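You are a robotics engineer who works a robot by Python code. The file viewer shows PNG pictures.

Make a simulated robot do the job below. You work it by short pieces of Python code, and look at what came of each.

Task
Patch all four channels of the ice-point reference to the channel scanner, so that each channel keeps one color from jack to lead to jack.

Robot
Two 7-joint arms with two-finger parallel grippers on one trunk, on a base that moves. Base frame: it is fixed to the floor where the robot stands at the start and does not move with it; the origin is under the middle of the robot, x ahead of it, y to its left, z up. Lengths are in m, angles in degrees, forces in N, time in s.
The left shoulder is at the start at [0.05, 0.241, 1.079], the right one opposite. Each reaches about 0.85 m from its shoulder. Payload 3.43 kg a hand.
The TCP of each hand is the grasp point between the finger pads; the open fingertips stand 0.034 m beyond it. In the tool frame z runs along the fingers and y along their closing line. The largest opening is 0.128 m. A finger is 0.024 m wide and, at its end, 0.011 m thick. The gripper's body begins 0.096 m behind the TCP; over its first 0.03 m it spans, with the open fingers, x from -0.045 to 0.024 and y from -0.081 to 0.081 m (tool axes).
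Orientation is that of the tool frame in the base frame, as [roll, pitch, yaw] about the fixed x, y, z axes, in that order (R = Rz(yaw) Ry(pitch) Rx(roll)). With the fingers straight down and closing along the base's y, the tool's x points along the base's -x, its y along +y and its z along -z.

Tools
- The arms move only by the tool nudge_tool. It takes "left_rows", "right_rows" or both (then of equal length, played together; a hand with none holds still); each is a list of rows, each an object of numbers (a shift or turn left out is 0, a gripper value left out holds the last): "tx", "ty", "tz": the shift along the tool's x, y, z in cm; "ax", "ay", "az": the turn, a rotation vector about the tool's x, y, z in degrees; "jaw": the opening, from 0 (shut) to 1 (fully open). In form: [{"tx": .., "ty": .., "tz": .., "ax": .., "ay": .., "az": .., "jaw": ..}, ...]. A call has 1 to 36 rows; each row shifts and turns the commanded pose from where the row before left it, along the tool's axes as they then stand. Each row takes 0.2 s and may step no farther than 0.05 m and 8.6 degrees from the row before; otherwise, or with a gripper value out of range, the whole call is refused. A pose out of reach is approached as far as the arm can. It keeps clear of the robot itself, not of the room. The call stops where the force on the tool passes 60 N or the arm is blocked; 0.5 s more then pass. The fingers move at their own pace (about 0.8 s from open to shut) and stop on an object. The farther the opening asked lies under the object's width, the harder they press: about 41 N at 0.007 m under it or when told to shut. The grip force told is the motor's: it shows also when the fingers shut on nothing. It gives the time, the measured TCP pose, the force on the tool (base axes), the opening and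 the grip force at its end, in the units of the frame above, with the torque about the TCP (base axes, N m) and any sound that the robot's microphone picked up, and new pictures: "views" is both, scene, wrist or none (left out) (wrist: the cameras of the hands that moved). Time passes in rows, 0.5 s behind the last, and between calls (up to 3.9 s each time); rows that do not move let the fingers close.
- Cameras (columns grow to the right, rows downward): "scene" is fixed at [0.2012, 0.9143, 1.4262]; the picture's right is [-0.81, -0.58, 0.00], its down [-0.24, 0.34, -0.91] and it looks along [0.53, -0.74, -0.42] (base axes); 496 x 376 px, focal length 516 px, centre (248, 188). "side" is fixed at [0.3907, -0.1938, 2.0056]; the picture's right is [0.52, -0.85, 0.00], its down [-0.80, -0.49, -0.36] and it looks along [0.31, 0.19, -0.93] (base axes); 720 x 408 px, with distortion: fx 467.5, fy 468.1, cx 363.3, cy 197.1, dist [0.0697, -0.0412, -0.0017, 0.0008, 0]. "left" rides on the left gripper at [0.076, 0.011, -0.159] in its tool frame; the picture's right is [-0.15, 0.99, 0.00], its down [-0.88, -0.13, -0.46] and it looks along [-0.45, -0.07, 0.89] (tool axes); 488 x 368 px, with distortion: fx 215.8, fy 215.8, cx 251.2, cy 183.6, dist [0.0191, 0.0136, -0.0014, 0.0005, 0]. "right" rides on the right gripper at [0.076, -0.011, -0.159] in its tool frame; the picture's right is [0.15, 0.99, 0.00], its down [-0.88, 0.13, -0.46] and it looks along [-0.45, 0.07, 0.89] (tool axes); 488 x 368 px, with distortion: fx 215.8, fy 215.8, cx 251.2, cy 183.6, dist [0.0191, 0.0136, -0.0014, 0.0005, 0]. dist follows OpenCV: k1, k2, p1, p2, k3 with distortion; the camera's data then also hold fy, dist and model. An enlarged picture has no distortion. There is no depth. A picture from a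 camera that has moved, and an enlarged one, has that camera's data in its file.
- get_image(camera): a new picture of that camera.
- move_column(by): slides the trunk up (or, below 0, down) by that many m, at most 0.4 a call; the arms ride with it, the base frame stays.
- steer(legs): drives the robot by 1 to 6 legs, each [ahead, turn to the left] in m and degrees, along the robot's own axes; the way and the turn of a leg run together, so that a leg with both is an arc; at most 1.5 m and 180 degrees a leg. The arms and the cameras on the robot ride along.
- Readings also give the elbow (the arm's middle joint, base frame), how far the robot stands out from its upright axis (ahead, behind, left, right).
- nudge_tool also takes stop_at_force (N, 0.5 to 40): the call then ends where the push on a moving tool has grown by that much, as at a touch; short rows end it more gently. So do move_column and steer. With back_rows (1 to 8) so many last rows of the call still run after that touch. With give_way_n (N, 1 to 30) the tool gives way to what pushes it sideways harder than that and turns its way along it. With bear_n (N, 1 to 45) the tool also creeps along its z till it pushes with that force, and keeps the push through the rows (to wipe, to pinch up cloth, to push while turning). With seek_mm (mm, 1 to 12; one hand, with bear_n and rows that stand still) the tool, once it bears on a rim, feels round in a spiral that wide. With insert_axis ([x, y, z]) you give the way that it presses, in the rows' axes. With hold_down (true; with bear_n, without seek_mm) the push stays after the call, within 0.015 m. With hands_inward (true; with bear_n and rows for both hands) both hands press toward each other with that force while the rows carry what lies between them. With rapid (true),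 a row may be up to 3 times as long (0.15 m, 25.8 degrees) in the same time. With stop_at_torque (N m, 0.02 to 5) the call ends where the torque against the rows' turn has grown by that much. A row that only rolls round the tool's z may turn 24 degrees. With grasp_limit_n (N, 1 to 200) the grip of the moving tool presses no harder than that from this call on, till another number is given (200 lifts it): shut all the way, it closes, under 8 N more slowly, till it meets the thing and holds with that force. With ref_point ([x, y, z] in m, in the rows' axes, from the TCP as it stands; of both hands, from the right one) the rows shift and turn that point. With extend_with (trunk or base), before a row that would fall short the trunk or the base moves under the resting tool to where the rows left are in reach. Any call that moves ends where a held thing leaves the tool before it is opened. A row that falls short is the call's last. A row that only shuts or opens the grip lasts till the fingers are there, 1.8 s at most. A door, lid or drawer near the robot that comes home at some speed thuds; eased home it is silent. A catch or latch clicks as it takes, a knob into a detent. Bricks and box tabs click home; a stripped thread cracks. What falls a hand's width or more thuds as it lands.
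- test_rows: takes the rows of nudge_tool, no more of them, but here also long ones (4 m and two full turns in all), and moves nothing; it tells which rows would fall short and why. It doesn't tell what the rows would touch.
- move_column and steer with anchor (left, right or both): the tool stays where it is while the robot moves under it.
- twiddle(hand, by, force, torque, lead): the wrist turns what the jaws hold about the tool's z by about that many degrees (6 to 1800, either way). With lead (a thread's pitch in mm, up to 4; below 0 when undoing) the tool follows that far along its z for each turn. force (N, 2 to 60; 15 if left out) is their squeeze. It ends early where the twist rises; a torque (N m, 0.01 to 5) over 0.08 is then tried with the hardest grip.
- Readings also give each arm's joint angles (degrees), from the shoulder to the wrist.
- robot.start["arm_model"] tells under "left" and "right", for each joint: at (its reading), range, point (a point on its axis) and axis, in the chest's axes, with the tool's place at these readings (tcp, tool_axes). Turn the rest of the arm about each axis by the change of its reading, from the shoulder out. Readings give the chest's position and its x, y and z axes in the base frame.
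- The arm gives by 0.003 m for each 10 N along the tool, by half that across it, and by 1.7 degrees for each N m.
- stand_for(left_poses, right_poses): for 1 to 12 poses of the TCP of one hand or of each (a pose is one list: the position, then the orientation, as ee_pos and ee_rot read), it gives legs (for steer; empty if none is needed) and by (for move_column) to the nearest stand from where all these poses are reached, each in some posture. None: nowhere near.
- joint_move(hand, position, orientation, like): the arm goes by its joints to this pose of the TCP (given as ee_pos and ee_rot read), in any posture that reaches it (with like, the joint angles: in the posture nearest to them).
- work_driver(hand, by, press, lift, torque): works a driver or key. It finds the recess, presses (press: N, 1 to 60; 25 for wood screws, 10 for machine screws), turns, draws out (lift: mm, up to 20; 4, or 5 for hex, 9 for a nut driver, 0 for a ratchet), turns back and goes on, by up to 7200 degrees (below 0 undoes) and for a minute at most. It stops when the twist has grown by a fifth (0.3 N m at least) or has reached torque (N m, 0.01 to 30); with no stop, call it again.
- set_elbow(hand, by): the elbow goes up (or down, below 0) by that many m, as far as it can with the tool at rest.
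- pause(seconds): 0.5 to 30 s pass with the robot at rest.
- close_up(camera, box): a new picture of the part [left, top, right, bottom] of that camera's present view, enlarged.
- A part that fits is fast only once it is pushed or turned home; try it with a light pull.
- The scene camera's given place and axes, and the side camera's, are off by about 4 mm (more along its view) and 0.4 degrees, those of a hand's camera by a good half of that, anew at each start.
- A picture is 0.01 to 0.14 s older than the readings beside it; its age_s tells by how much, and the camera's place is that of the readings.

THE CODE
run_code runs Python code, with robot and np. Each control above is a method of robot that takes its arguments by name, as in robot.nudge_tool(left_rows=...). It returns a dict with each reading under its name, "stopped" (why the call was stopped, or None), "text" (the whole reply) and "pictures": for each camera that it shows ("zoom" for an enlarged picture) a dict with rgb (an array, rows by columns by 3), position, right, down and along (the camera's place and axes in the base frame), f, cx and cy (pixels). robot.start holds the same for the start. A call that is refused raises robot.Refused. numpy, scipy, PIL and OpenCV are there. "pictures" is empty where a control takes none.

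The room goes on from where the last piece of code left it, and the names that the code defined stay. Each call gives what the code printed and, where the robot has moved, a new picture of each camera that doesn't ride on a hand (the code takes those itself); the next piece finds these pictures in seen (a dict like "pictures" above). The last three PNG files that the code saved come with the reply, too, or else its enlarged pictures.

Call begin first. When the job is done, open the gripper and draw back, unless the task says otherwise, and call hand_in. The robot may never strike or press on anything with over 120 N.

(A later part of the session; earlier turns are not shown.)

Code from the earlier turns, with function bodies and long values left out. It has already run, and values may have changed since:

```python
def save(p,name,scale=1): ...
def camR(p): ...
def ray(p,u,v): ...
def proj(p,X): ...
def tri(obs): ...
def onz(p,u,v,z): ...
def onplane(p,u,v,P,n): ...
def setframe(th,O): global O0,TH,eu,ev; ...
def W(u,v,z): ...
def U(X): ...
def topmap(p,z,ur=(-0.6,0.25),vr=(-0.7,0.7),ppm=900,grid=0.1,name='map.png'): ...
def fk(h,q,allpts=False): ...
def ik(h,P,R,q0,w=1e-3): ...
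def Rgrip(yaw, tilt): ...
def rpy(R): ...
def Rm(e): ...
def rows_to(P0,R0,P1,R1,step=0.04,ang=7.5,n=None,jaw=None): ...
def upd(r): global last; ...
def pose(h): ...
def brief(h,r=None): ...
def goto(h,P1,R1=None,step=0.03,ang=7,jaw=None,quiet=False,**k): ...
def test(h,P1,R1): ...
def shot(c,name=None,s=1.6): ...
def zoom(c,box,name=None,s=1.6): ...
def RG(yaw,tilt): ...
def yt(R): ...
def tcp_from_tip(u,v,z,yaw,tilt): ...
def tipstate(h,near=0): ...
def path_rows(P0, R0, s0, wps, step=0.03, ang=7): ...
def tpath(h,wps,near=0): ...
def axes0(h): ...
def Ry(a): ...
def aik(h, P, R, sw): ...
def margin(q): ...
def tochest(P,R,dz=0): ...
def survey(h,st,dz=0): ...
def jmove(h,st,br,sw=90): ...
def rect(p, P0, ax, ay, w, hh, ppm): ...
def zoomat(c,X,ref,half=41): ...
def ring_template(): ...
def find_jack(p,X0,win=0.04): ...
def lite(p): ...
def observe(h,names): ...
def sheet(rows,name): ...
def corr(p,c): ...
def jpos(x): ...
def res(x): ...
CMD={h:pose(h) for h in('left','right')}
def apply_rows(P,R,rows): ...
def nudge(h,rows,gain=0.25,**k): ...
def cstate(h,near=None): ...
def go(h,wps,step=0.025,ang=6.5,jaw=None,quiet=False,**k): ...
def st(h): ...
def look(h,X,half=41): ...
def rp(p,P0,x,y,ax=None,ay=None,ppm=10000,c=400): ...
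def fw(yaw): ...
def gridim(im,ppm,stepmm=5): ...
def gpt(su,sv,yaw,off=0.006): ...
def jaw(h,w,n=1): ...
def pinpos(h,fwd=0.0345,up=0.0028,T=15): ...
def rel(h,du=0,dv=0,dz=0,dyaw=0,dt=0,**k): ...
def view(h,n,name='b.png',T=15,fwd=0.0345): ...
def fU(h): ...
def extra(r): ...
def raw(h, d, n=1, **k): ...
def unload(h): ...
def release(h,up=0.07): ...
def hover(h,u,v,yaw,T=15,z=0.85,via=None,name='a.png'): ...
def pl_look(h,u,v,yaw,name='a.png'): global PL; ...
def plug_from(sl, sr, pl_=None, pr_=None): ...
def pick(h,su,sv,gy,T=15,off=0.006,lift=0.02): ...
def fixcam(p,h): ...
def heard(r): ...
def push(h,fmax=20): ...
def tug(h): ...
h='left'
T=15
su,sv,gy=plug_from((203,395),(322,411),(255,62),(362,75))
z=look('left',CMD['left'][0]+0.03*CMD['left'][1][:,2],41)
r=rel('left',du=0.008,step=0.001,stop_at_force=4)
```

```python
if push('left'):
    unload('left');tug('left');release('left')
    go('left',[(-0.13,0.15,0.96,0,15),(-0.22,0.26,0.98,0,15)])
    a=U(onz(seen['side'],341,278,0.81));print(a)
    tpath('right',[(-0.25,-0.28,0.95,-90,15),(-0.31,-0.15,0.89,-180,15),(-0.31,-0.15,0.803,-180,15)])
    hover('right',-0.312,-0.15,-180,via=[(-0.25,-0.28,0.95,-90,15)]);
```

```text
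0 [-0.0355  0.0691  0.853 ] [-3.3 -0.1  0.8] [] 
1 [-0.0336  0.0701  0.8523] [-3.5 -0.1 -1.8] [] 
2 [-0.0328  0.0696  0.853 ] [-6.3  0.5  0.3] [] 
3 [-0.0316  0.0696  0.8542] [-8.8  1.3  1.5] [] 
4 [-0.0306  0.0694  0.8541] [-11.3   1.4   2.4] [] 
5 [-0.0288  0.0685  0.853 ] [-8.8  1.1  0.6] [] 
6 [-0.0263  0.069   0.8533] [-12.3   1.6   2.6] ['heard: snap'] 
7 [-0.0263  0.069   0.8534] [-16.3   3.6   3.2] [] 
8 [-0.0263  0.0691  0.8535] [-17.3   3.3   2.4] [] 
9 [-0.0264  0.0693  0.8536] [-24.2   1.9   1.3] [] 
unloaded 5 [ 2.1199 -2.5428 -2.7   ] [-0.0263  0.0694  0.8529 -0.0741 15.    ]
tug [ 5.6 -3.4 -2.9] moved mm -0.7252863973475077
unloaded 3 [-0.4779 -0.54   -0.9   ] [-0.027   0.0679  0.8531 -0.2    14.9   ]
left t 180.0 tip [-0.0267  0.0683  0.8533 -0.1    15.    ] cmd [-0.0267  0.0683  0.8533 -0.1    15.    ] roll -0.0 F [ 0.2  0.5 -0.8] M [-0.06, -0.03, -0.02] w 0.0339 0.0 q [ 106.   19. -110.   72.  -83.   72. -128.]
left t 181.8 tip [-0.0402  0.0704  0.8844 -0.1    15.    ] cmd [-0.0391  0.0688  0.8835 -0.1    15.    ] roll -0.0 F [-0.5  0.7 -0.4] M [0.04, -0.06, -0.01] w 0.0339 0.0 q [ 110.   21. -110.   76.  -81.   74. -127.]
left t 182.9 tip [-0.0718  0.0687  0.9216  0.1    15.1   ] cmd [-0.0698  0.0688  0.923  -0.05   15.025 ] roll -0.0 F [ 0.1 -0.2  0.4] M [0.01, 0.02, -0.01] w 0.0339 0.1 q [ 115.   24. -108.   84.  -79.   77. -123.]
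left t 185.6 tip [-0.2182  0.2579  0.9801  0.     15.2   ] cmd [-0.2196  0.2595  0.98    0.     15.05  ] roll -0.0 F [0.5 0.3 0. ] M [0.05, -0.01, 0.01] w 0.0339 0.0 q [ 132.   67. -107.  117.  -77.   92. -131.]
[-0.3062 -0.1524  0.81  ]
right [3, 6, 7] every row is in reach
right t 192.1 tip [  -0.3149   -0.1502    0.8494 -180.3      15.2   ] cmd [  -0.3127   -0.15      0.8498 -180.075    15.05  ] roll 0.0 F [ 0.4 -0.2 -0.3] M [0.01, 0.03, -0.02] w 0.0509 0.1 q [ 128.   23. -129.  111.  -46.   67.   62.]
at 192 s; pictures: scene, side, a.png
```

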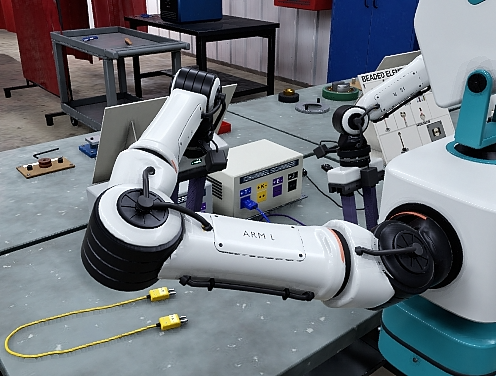

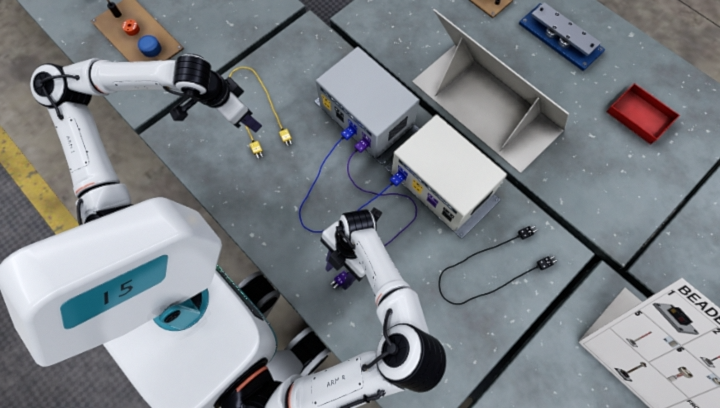

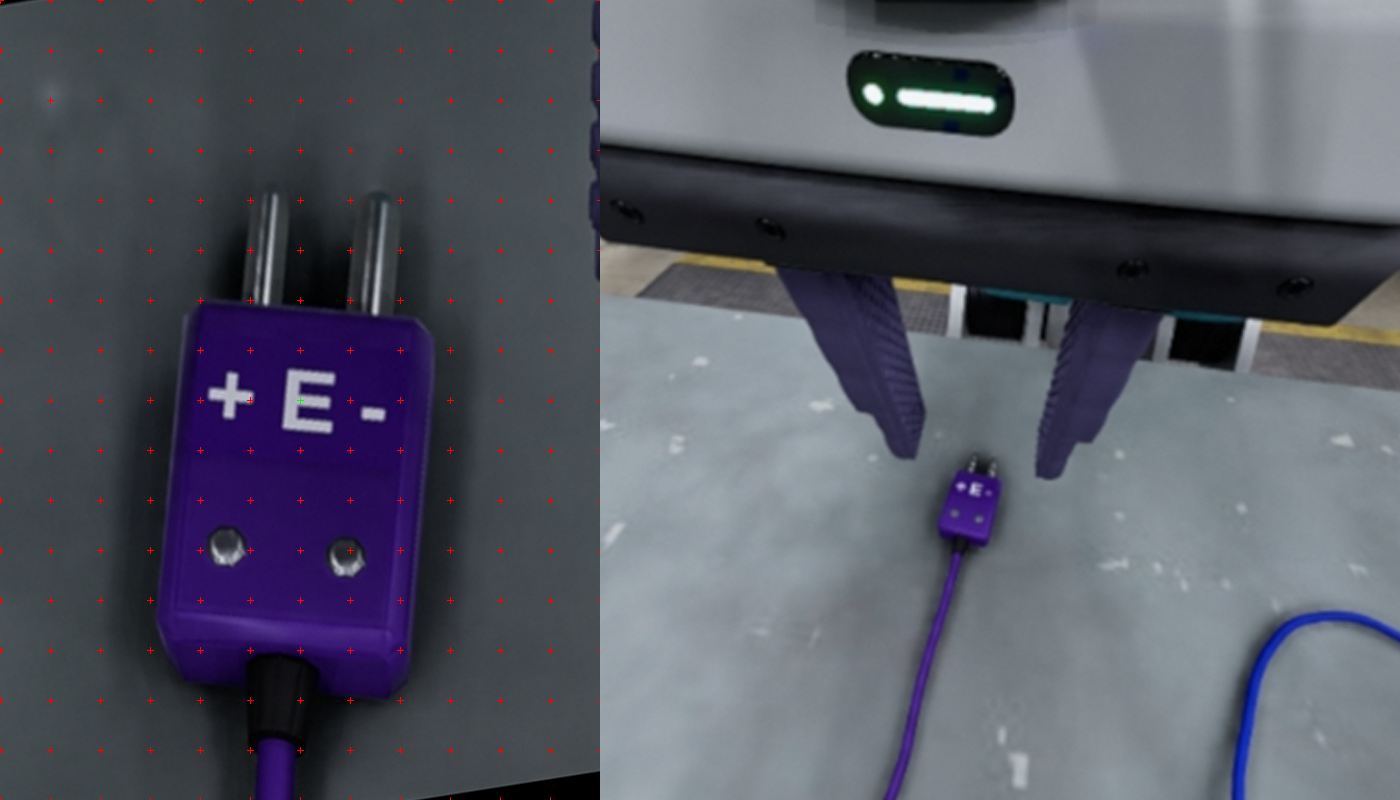

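```python
su,sv,gy=plug_from((226,547),(346,557),(270,208),(379,212))
pick('right',su,sv,gy,lift=0.04)
z=look('right',CMD['right'][0]+0.03*CMD['right'][1][:,2],41);save(z,'a.png',1.5)
wp=[(-0.28,-0.22,0.855,-125,15),(-0.2,-0.26,0.86,-65,15),(-0.11,-0.22,0.865,-15,15),(-0.07,-0.1776,0.8535,0,15)]
tpath('right',wp,near=-180)
```

```text
angles -4.763641690726178 -6.422922639098697
screws [-0.2968 -0.1514  0.8134] yaw -185.86982898964118 spacing 120.41594578792295
!! stopped in row 9 (right hand): the force on the tool changed by as much as was asked; the commanded pose now lies on the row's line, as far along as the tool got []
right t 196.6 tip [  -0.3025   -0.1492    0.8024 -185.8      15.1   ] cmd [  -0.3025   -0.1492    0.8024 -185.8419   15.04  ] roll -0.0 F [-0.8 -0.4  1.2] M [-0.01, -0.03, 0.0] w 0.0509 0.3 q [ 118.   25. -127.  109.  -54.   65.   70.]
right t 198.3 tip [  -0.3036   -0.1494    0.8045 -185.8      15.1   ] cmd [  -0.3029   -0.1493    0.8036 -185.8251   15.064 ] roll -0.0 F [-0.2 -1.1  0.4] M [-0.03, -0.02, -0.01] w 0.0243 40.8 q [ 119.   25. -127.  110.  -54.   65.   70.]
right t 199.9 tip [  -0.3034   -0.1504    0.8445 -185.8      15.1   ] cmd [  -0.3031   -0.1495    0.8438 -185.8189   15.073 ] roll -0.0 F [ 0.   0.  -0.5] M [-0.01, 0.01, 0.04] w 0.0243 41.3 q [ 123.   26. -124.  110.  -51.   70.   69.]
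right [2, 4, 6, 7] every row is in reach
at 200 s; pictures: scene, side, a.png
```

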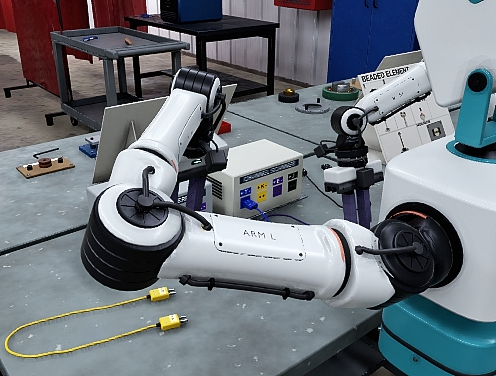

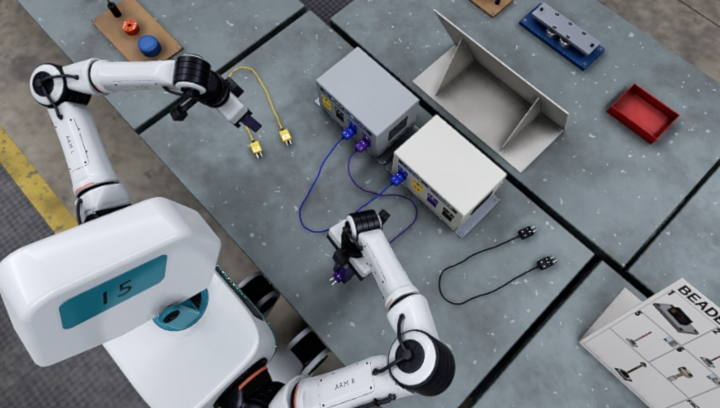

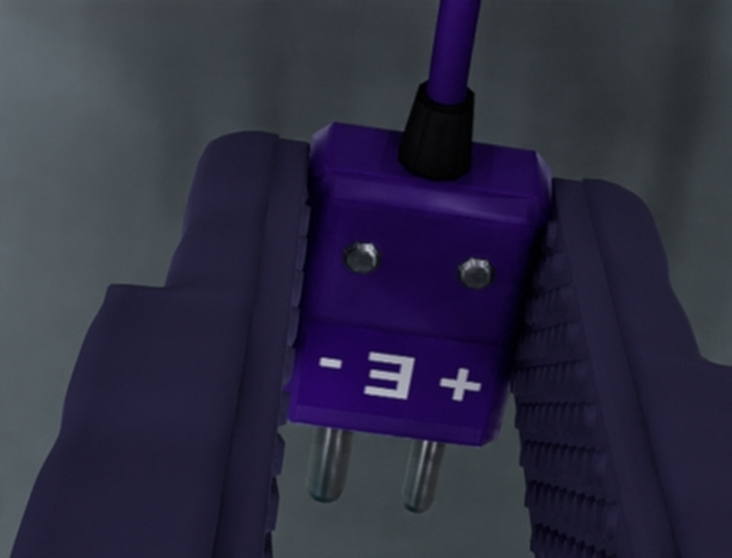

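```python
go('right',wp,step=0.015,ang=5.5)
shot('right','b.png',1.6)
go('right',[(-0.046,-0.1776,0.8532,0,15)],step=0.008,stop_at_force=5)
view('right','sE','a.png');
```

```text
right t 208.3 tip [-0.0715 -0.1778  0.8505  0.0261 15.1   ] cmd [-0.0704 -0.1781  0.8529 -0.0119 15.0274] roll 0.1 F [-0.1 -0.5  0.1] M [0.05, -0.03, -0.01] w 0.0244 41.4 q [ 109.   27. -111.   88.  -85.   71. -121.]
right t 209.6 tip [-0.0469 -0.1764  0.8523  0.0259 15.    ] cmd [-0.0462 -0.1773  0.853   0.0065 15.    ] roll 0.1 F [ 0.2 -0.  -0.7] M [-0.02, -0.01, -0.01] w 0.0244 41.0 q [ 107.   24. -110.   80.  -84.   71. -125.]
at 210 s; pictures: scene, side, b.png, a.png
```

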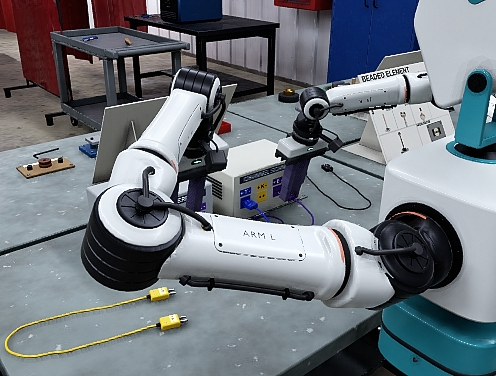

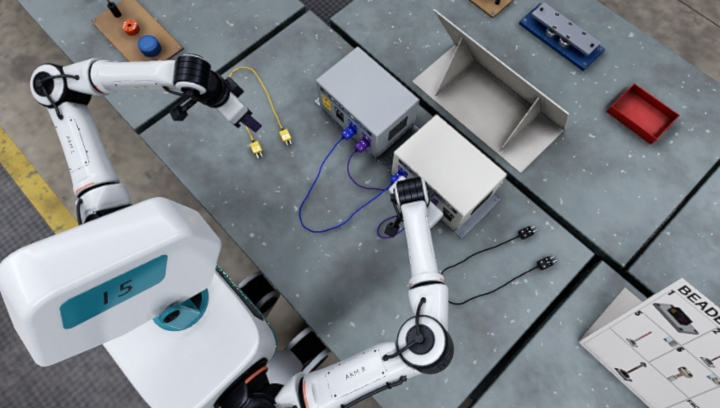

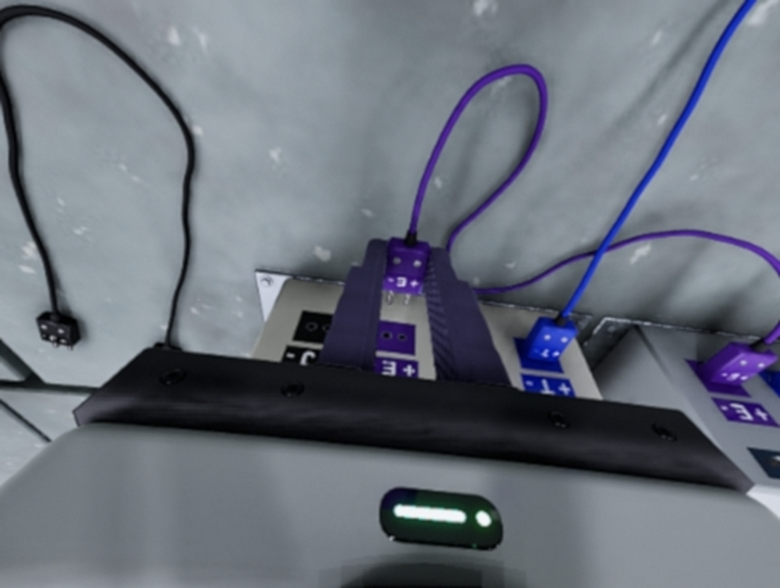

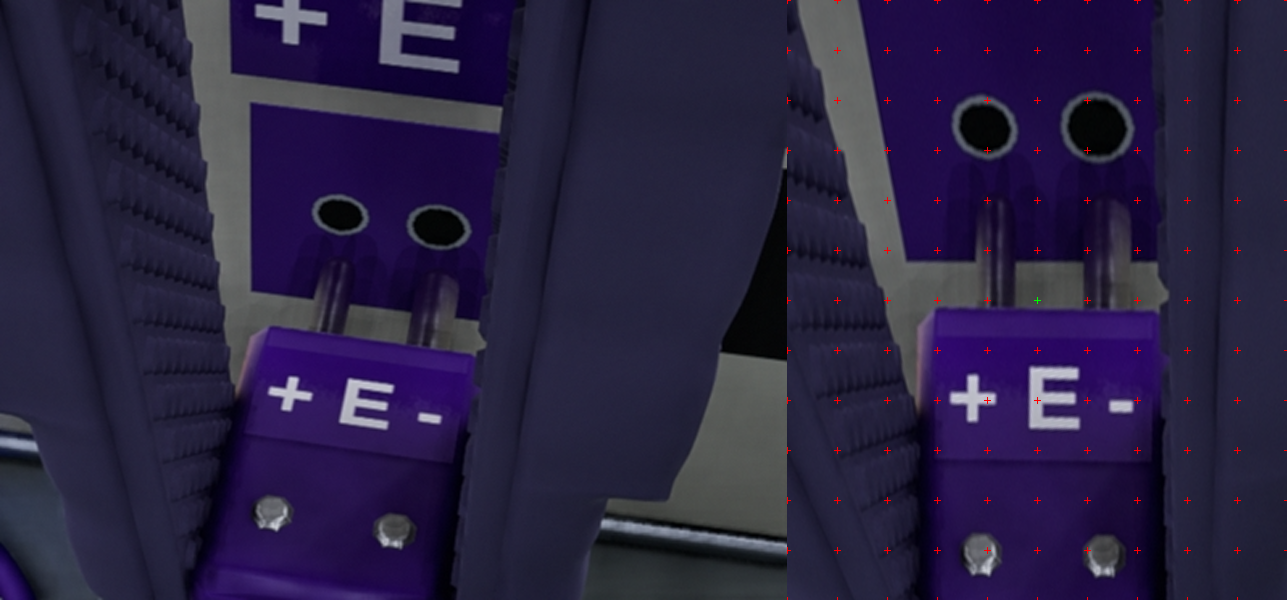

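```python
rel('right',du=0.002,dv=0.0011,dz=0.001)
view('right','sE','b.png');
r=rel('right',du=0.009,step=0.001,stop_at_force=3);extra(r)
view('right','sE','a.png');
```

```text
right t 210.1 tip [-0.0434 -0.1775  0.8521 -0.0739 15.1   ] cmd [-0.044  -0.1765  0.8535 -0.0137 15.025 ] roll 0.1 F [ 0.7 -0.3 -0.3] M [0.0, 0.04, 0.02] w 0.0244 40.5 q [ 107.   24. -110.   80.  -84.   71. -126.]
!! stopped in row 9 (right hand): the force on the tool changed by as much as was asked; the commanded pose now lies on the row's line, as far along as the tool got []
right t 212.4 tip [-0.038  -0.1762  0.8536 -0.0739 15.1   ] cmd [-0.038  -0.1762  0.8536 -0.0378 15.055 ] roll 0.1 F [ 0.5 -0.6 -0.7] M [-0.04, -0.02, 0.0] w 0.0244 41.3 q [ 107.   23. -110.   77.  -84.   71. -127.]
  > ["stopped in row 9 (right hand): the force on the tool changed by as much as was asked; the commanded pose now lies on the row's line, as far along as the tool got"]
at 212 s; pictures: scene, side, b.png, a.png
```

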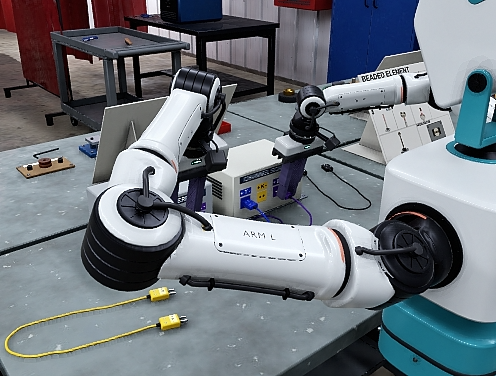

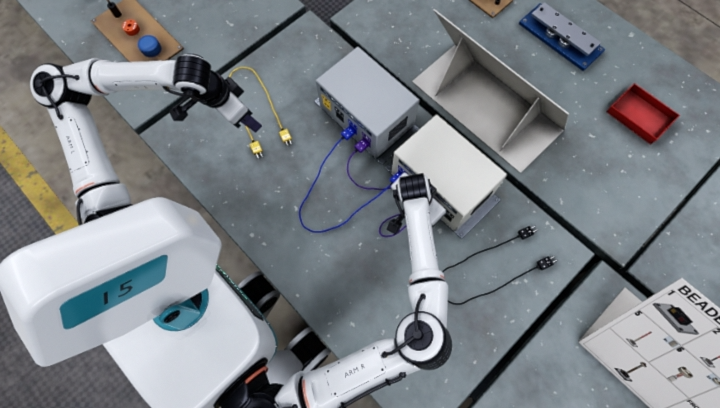

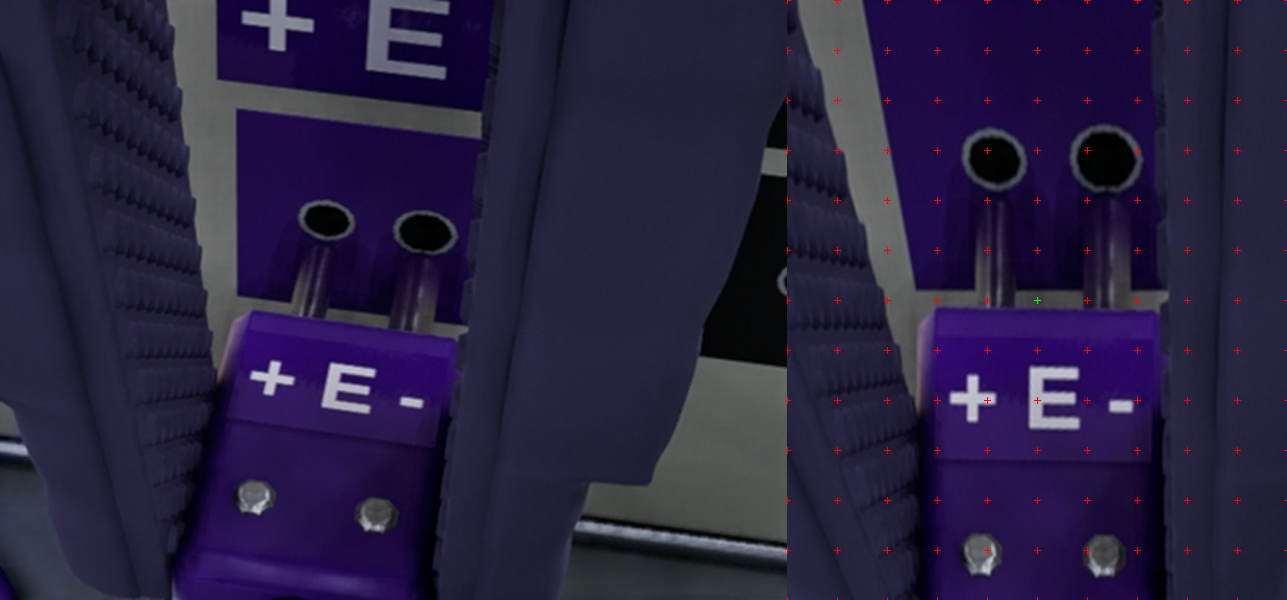

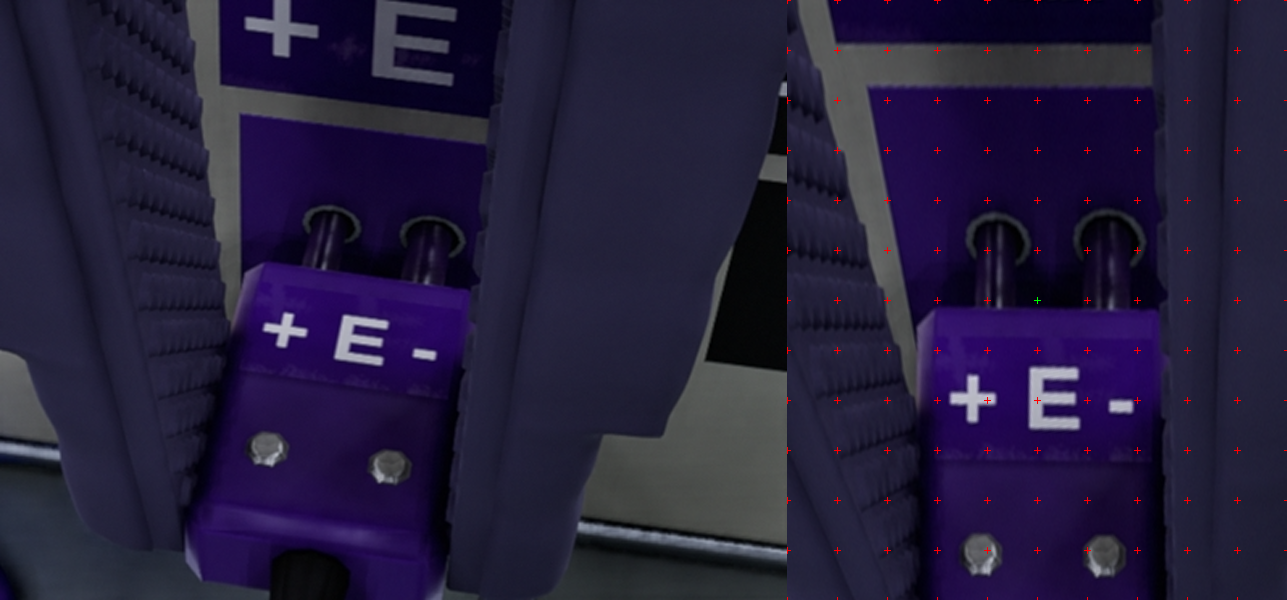

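```python
if push('right'):
    unload('right');tug('right');release('right')
    go('right',[(-0.12,-0.33,0.95,0,20),(-0.15,-0.45,0.95,-10,25)])
zoom('side',[300,110,470,270],'a.png',1.5);zoom('scene',[205,160,330,240],'b.png',2)
topmap(shot('side'),0.805,name='c.png');
```

```text
0 [-0.0379 -0.1762  0.8537] [-2.1 -0.6  0.9] [] 
1 [-0.0355 -0.1761  0.8528] [-3.8 -0.7 -0.3] [] 
2 [-0.0323 -0.1773  0.8544] [-3.4 -1.3  1.7] [] 
3 [-0.0326 -0.176   0.8541] [-6.8 -3.1  0.4] [] 
4 [-0.0305 -0.1771  0.8529] [-10.   -1.3   3.1] [] 
5 [-0.0298 -0.1754  0.8543] [-10.9  -3.1   4.3] [] 
6 [-0.0286 -0.1765  0.854 ] [-9.7 -2.8  2.1] [] 
7 [-0.0259 -0.1769  0.8535] [-11.7  -1.5   0.6] ['heard: snap'] 
8 [-0.0257 -0.177   0.8536] [-16.7  -3.1   2.8] [] 
9 [-0.0258 -0.1769  0.8537] [-18.   -1.2   1.2] [] 
10 [-0.0259 -0.177   0.8538] [-22.2  -1.6   0.9] [] 
unloaded 4 [ 0.7861  2.8969 -1.2   ] [-0.0265 -0.1772  0.8542  0.0257 14.9   ]
tug [ 2.7  1.4 -1.9] moved mm -0.032074586466306065
unloaded 2 [-1.7823  0.8737 -1.    ] [-0.0266 -0.1774  0.8543  0.1    14.6   ]
right t 225.8 tip [-0.0253 -0.1765  0.8544  0.1    14.7   ] cmd [-0.0253 -0.1765  0.8544  0.1    14.7   ] roll 0.0 F [-0.6 -0.2  0.2] M [0.02, -0.05, -0.01] w 0.0343 0.0 q [ 106.   22. -109.   73.  -84.   72. -130.]
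right t 227.5 tip [-0.037  -0.176   0.8842  0.1254 14.7   ] cmd [-0.0372 -0.1764  0.8844  0.1063 14.7   ] roll 0.1 F [-0.1 -0.  -0.2] M [0.01, -0.02, -0.02] w 0.0343 0.1 q [ 109.   23. -108.   76.  -82.   75. -129.]
right t 228.6 tip [-0.067  -0.1764  0.9241  0.1    14.7   ] cmd [-0.0672 -0.1764  0.9243  0.1048 14.7   ] roll 0.0 F [ 0.1  0.  -0.6] M [0.0, 0.01, -0.05] w 0.0343 0.0 q [ 114.   26. -106.   83.  -80.   79. -125.]
right t 231.3 tip [-0.1502 -0.4512  0.9502 -9.9571 25.4001] cmd [-0.15   -0.4503  0.95   -9.9893 25.1   ] roll 0.1 F [-0.8 -0.2  0.8] M [0.04, 0.0, -0.01] w 0.0343 0.0 q [ 126.   76. -109.  111.  -94.   84. -136.]
at 231 s; pictures: scene, side, a.png, b.png, c.png
```

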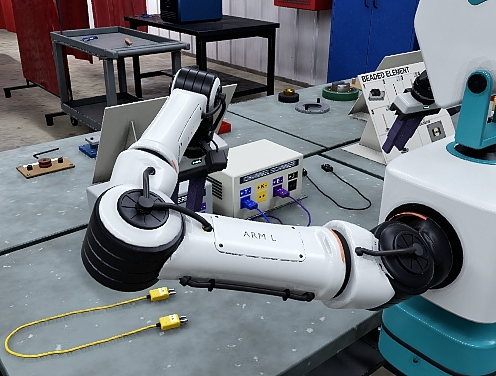

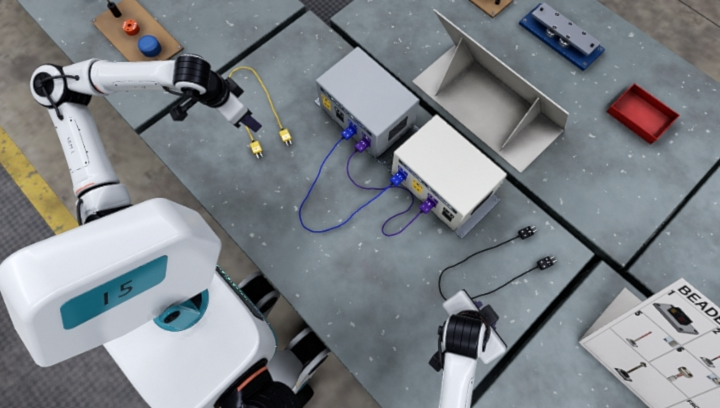

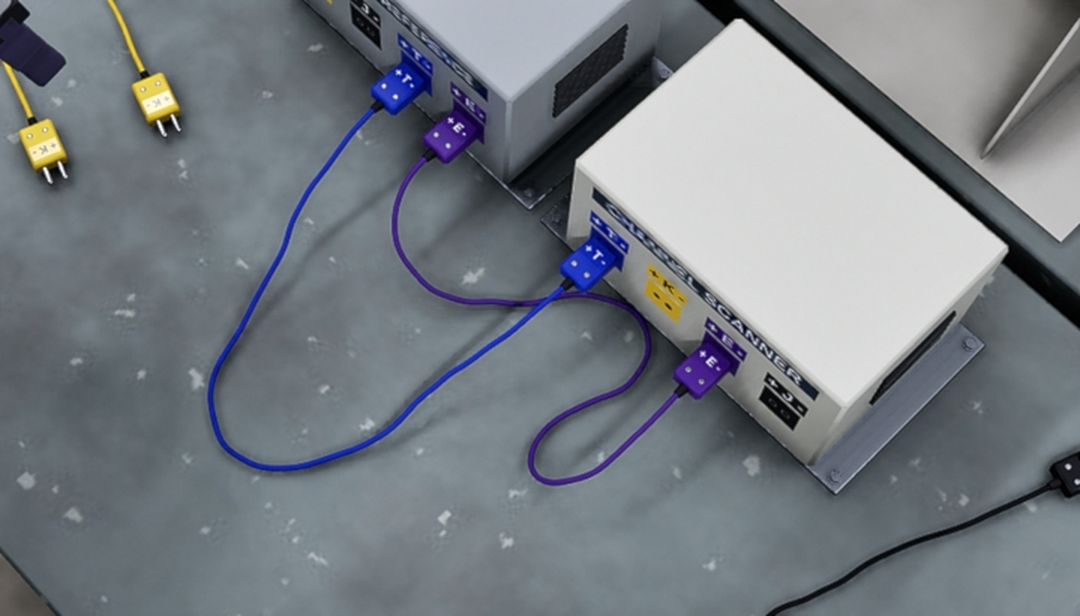

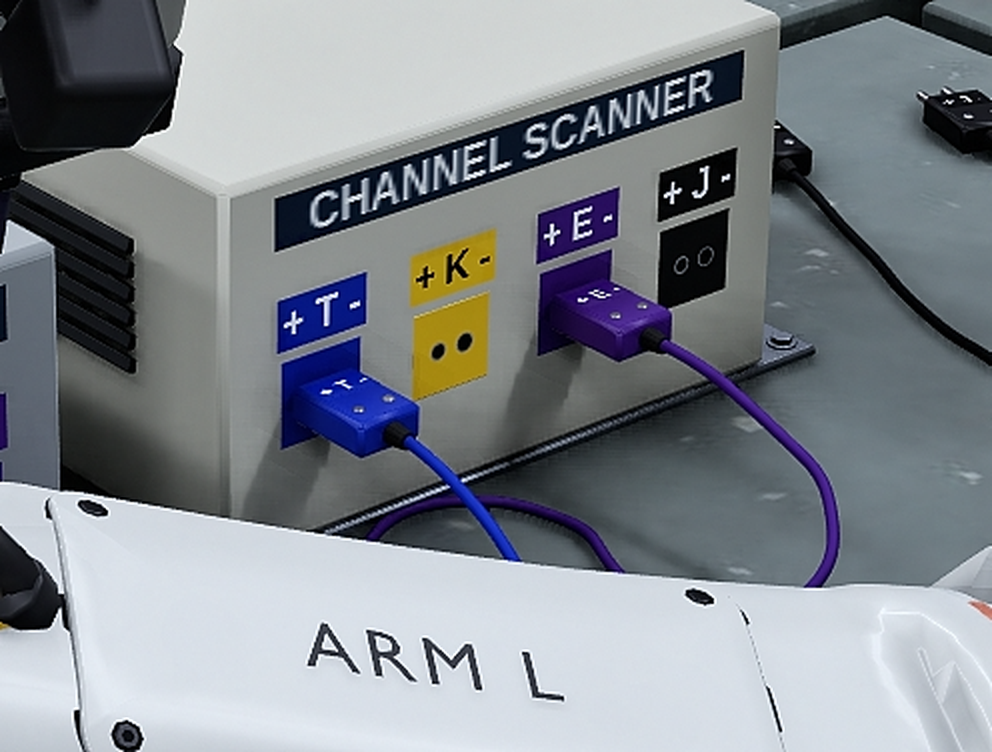

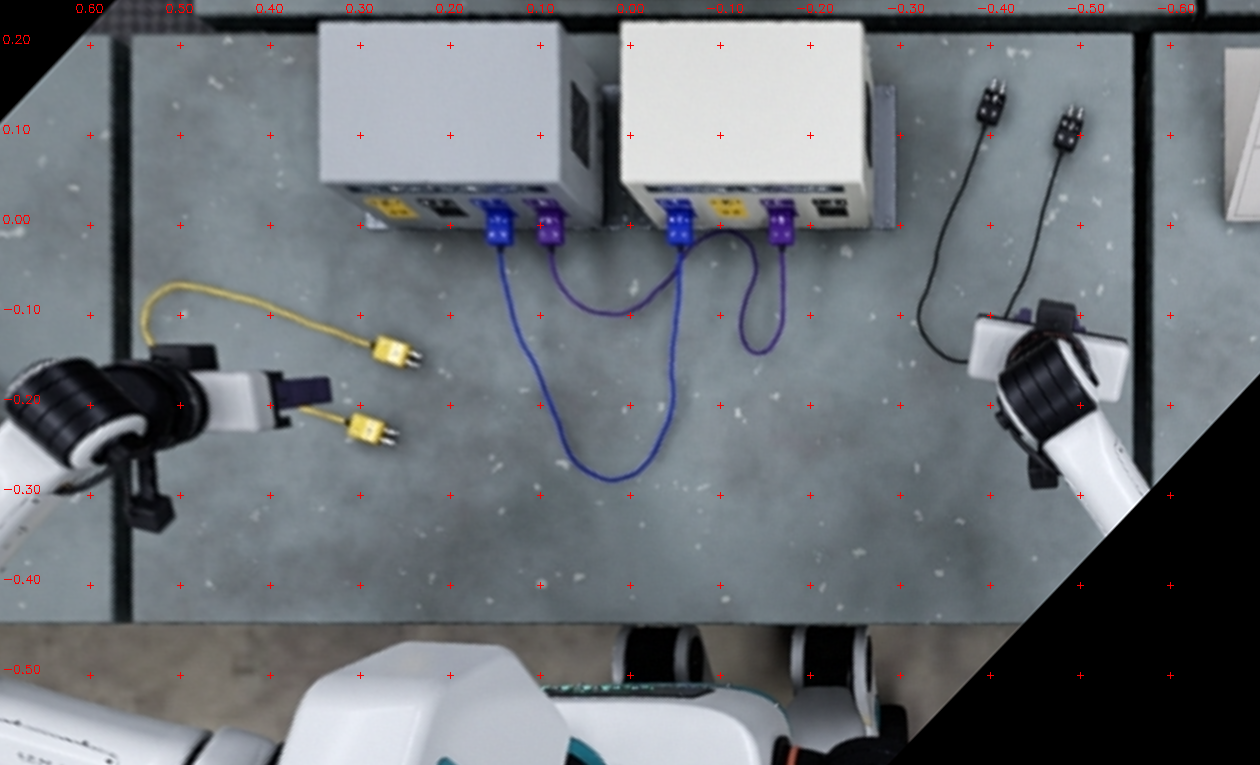

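```python
tpath('right',[(0.0,-0.43,0.9,-15,35),(0.125,-0.40,0.85,-15,35),(0.135,-0.405,0.805,-15,35),(0.135,-0.405,0.85,-15,35),(-0.1,-0.35,0.86,10,35),(-0.28,-0.2,0.86,40,35),(-0.33,-0.02,0.85,55,35),(-0.33,-0.02,0.805,55,35)])
tpath('left',[(-0.33,-0.02,0.89,55,15),(-0.33,-0.02,0.803,55,15),(-0.33,-0.02,0.87,55,15),(-0.15,0.17,0.88,10,15)])
tpath('left',[(-0.33,0.05,0.89,60,15),(-0.33,0.05,0.803,60,15),(-0.33,0.05,0.87,60,15),(-0.15,0.17,0.88,10,15)])
hover('right',0.125,-0.402,-15,T=35,via=[(0.0,-0.43,0.92,-15,35)]);
```

```text
right [1, 2, 3, 4, 6, 8, 9, 10] right hand would fall short: row 8, 9, 10 (row 8: joint 4 at its end (1 is at the shoulder); short by 0.048 m and 6.0 degrees; another posture of the arm reaches the last pose; with extend_with the robot looks for a place from which the rows are in reach)
left [2, 3, 4, 6] every row is in reach
left [2, 3, 4, 6] every row is in reach
right t 234.8 tip [  0.126   -0.4034   0.8475 -15.1725  35.1006] cmd [  0.1252  -0.4023   0.8494 -15.0431  35.025 ] roll -0.2 F [ 0.7 -0.3 -0.9] M [0.0, 0.01, 0.02] w 0.0511 0.1 q [  97.   29. -110.   46.  -96.   53. -141.]
at 235 s; pictures: scene, side, a.png
```

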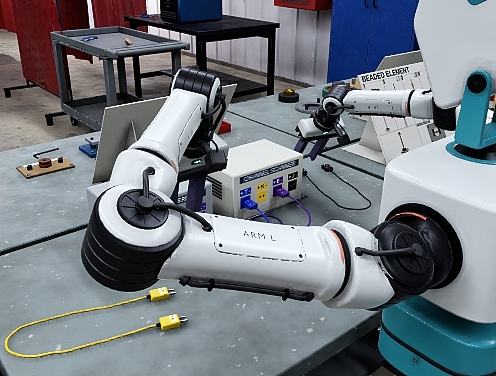

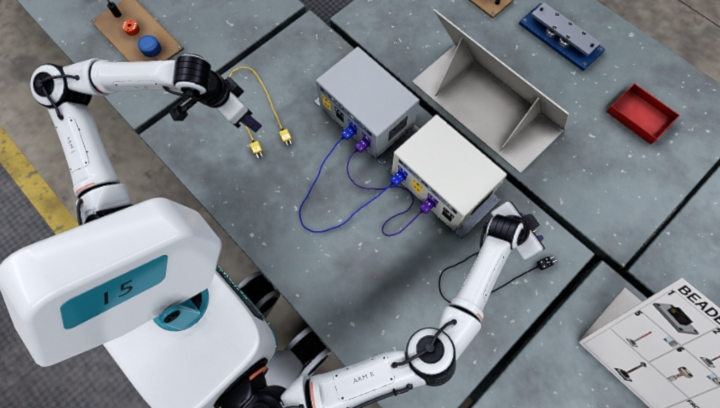

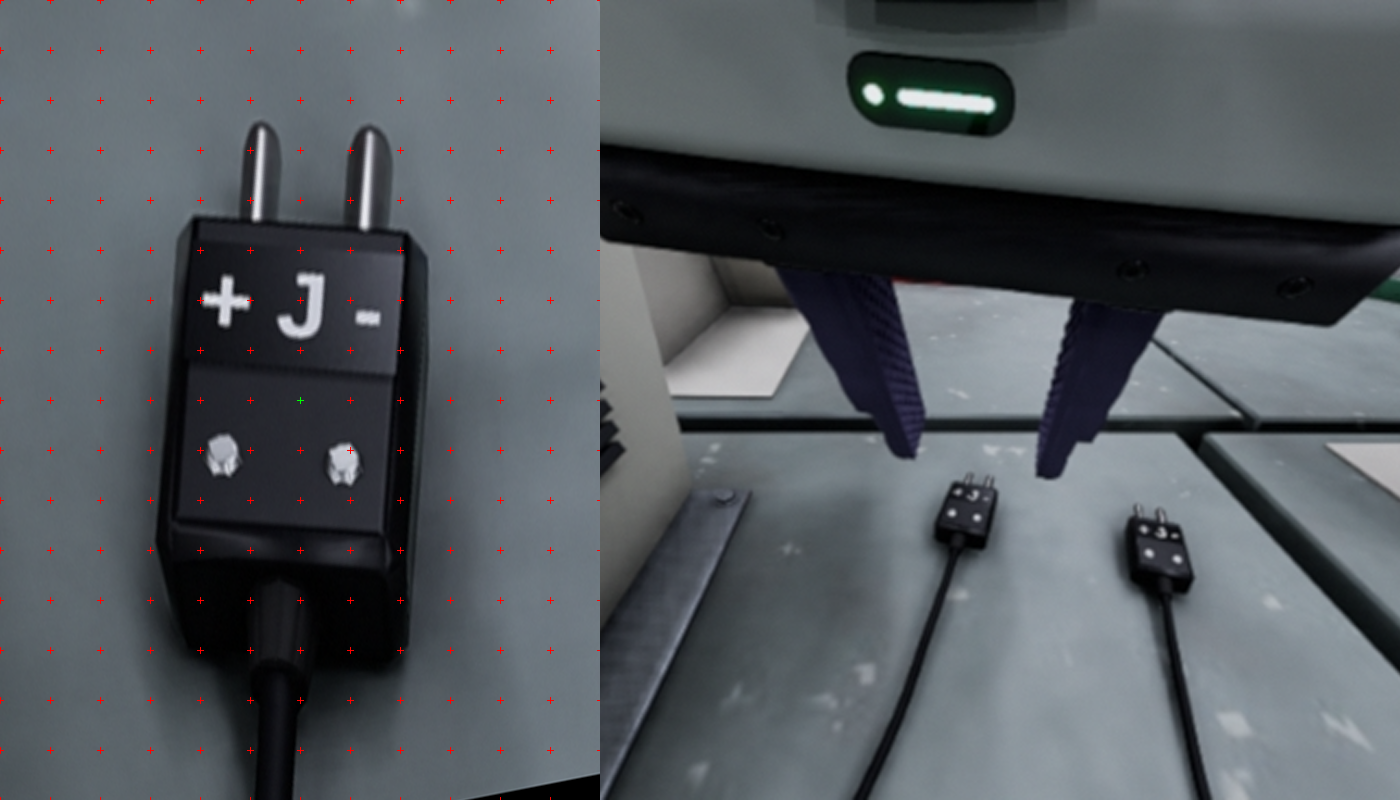

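```python
su,sv,gy=plug_from((223,454),(343,464),(261,140),(369,145))
for (u_,v_,y_) in [(-0.22,-0.11,25),(-0.25,-0.10,30),(-0.27,-0.09,35),(-0.3,-0.06,40),(-0.22,-0.11,45)]:
    print('---',u_,v_,y_)
    tpath('right',[(0.135,-0.405,0.805,-19,35),(0.135,-0.405,0.85,-19,35),(-0.06,-0.36,0.87,0,35),(-0.17,-0.24,0.86,20,35),(u_,v_,0.85,y_,35),(u_,v_,0.805,y_,35),(u_,v_,0.9,y_,35)])
    tpath('left',[(u_,v_,0.89,y_,15),(u_,v_,0.803,y_,15),(u_,v_,0.87,y_,15),(-0.15,0.17,0.88,10,15)])
```

```text
angles -4.763641690726178 -5.77331917696779
screws [ 0.1197 -0.3988  0.8134] yaw -20.436760014887252 spacing 120.41594578792295
--- -0.22 -0.11 25
right [1, 2, 4, 5, 6, 7, 8] every row is in reach
left [2, 3, 4, 6] every row is in reach
--- -0.25 -0.1 30
right [1, 2, 4, 5, 6, 7, 8] every row is in reach
left [2, 3, 4, 6] every row is in reach
--- -0.27 -0.09 35
right [1, 2, 4, 5, 6, 7, 8] every row is in reach
left [2, 3, 4, 6] every row is in reach
--- -0.3 -0.06 40
right [1, 2, 4, 5, 7, 8, 9] right hand would fall short: row 7, 8, 9 (row 7: joint 4 at its end (1 is at the shoulder); short by 0.084 m and 8.0 degrees; the last pose is in reach with the trunk moved by -0.05 m; with extend_with the robot looks for a place from which the rows are in reach)
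left [2, 3, 4, 6] every row is in reach
--- -0.22 -0.11 45
right [1, 2, 4, 5, 6, 7, 8] every row is in reach
left [2, 3, 4, 6] every row is in reach
at 235 s; pictures: scene, side
```

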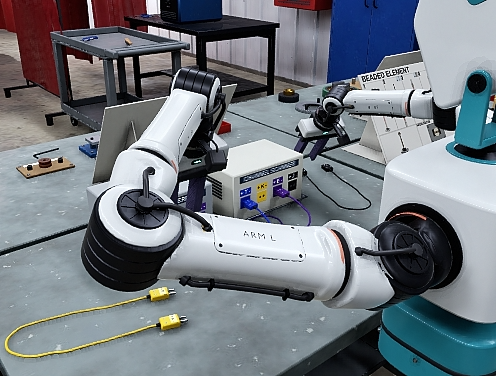

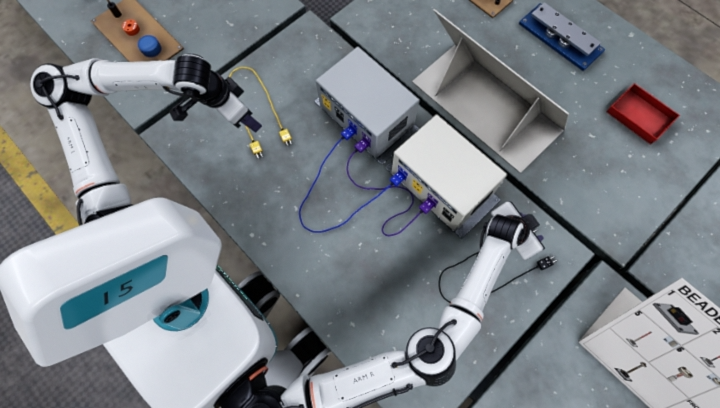

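```python
pick('right',su,sv,gy,T=35,off=0.010,lift=0.04)
z=look('right',CMD['right'][0]+0.03*CMD['right'][1][:,2],41);save(z,'a.png',1.5)
go('right',[(0.02,-0.365,0.88,0,35),(-0.08,-0.31,0.88,25,35)],step=0.015,ang=5)
shot('right','b.png',1.6)
go('right',[(-0.17,-0.21,0.87,45,35),(-0.235,-0.115,0.84,45,35)],step=0.015,ang=5)
shot('right','c.png',1.6);
```

```text
!! stopped in row 11 (right hand): the force on the tool changed by as much as was asked; the commanded pose now lies on the row's line, as far along as the tool got []
right t 239.5 tip [  0.1282  -0.4027   0.8075 -20.2     35.1   ] cmd [  0.1282  -0.4028   0.8075 -20.3421  35.04  ] roll 0.0 F [-0.1  0.4  1.5] M [0.0, 0.02, 0.01] w 0.0511 0.0 q [  93.   26. -111.   43.  -98.   51. -134.]
right t 241.2 tip [  0.1272  -0.4034   0.8077 -20.2     35.1   ] cmd [  0.1278  -0.403    0.8078 -20.2852  35.064 ] roll 0.0 F [-0.   0.4 -0.5] M [-0.05, -0.01, 0.01] w 0.0242 40.9 q [  93.   26. -111.   43.  -98.   51. -134.]
right t 242.8 tip [  0.1267  -0.402    0.8494 -20.2     35.1   ] cmd [  0.1275  -0.4028   0.8482 -20.2639  35.073 ] roll 0.0 F [-0.9  0.1 -0.3] M [-0.02, -0.04, 0.04] w 0.0242 40.9 q [  97.   27. -110.   44.  -98.   55. -135.]
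right t 246.5 tip [-0.0802 -0.3086  0.8784 25.0147 35.0003] cmd [-0.08   -0.3096  0.8796 25.0037 35.    ] roll 0.2 F [-0.7  0.   0. ] M [0.07, 0.0, -0.02] w 0.0242 41.0 q [ 109.   66. -109.  109.  -96.   52. -158.]
right t 250.3 tip [-0.2345 -0.1147  0.8402 44.4426 35.0001] cmd [-0.2349 -0.1149  0.8401 44.8607 34.9999] roll -0.1 F [ 0.3 -0.3 -0.1] M [0.0, 0.02, 0.03] w 0.0242 41.0 q [ 104.   50. -109.  137. -118.   54. -127.]
at 250 s; pictures: scene, side, a.png, b.png, c.png
```

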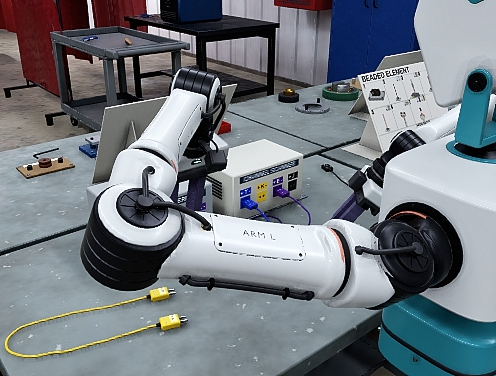

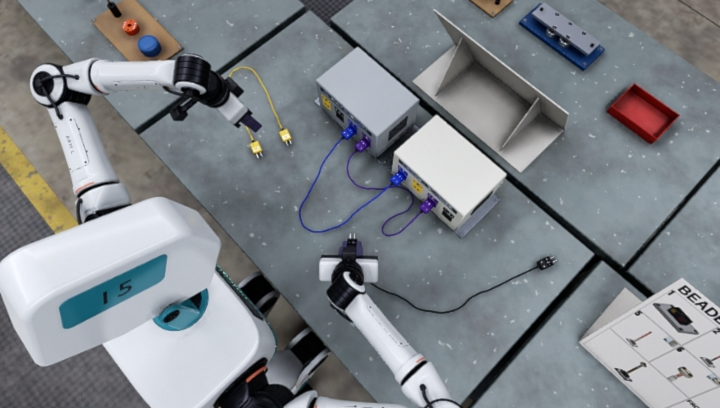

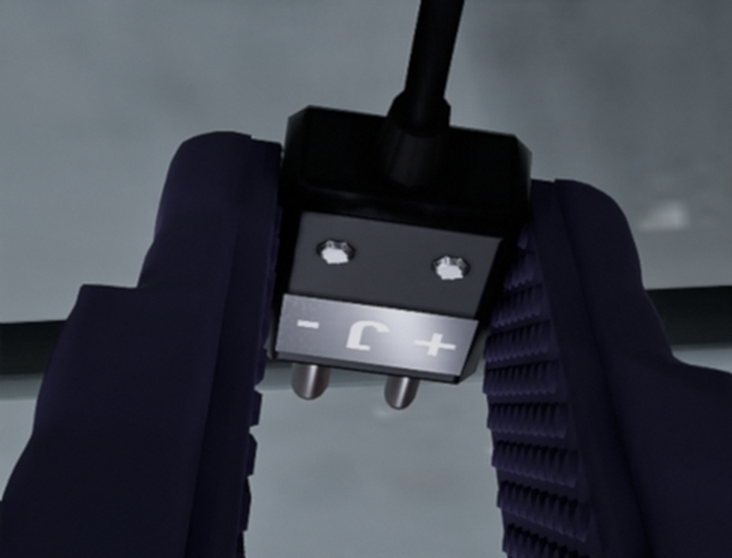

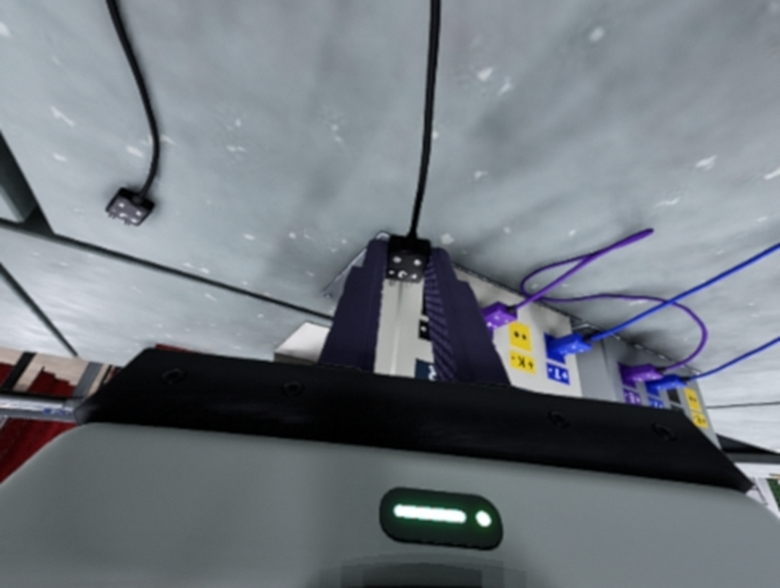

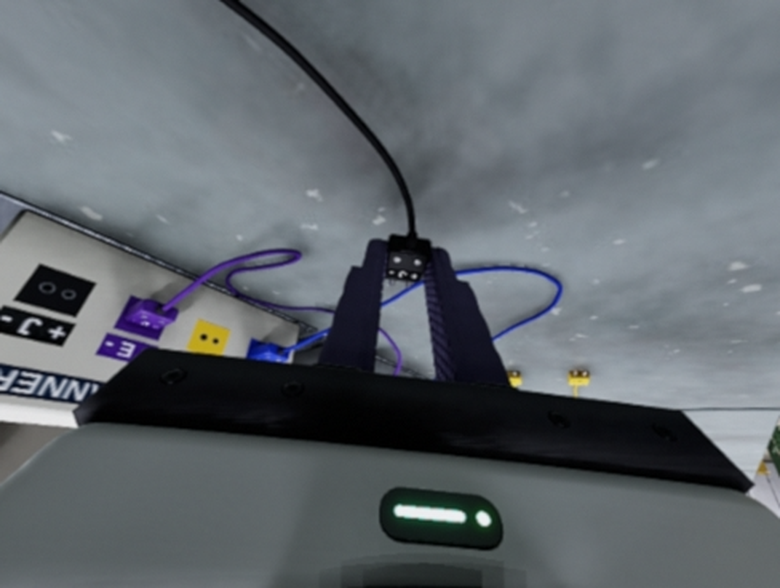

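```python
def place(h,u,v,yaw,T):
    zt=0.8003+0.012*np.sin(np.radians(T))+0.0007
    r=go(h,[(u,v,zt+0.006,yaw,T)],step=0.008,stop_at_force=6,quiet=True)
    if not r['stopped']: r=go(h,[(u,v,zt-0.005,yaw,T)],step=0.001,stop_at_force=3)
    r=jaw(h,0.33,2);extra(r);r=rel(h,dz=0.06,step=0.012);extra(r)
place('right',-0.235,-0.115,45,35)
wp=[(-0.15,-0.3,0.92,10,30),(0.0,-0.46,0.91,-18,30)]
tpath('right',wp+[(0.10,-0.486,0.85,-18,30),(0.105,-0.488,0.803,-18,30)],near=45)
hover('right',0.098,-0.484,-18,T=30,via=wp);
```

```text
!! stopped in row 10 (right hand): the force on the tool changed by as much as was asked; the commanded pose now lies on the row's line, as far along as the tool got []
right t 254.3 tip [-0.2337 -0.1127  0.8084 44.8856 34.9003] cmd [-0.2337 -0.1126  0.8084 44.9542 34.96  ] roll -0.2 F [ 0.3 -0.7  1.1] M [0.02, 0.0, 0.01] w 0.0242 41.0 q [  98.   50. -111.  136. -126.   52. -126.]
right t 256.5 tip [-0.2337 -0.113   0.8649 44.8856 34.9003] cmd [-0.2335 -0.1128  0.8674 44.9267 34.9361] roll -0.2 F [ 0.1  0.  -0.9] M [-0.01, -0.03, 0.02] w 0.0422 0.0 q [ 107.   51. -106.  137. -111.   55. -130.]
right [2, 4, 5, 6] every row is in reach
right t 261.9 tip [  0.0959  -0.4879   0.8501 -18.2     30.    ] cmd [  0.0975  -0.485    0.85   -18.05    30.    ] roll 0.0 F [-0.5 -1.4 -0.3] M [0.0, 0.0, 0.01] w 0.0512 0.2 q [  95.   35. -103.   41.  -93.   59. -153.]
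at 262 s; pictures: scene, side, a.png
```

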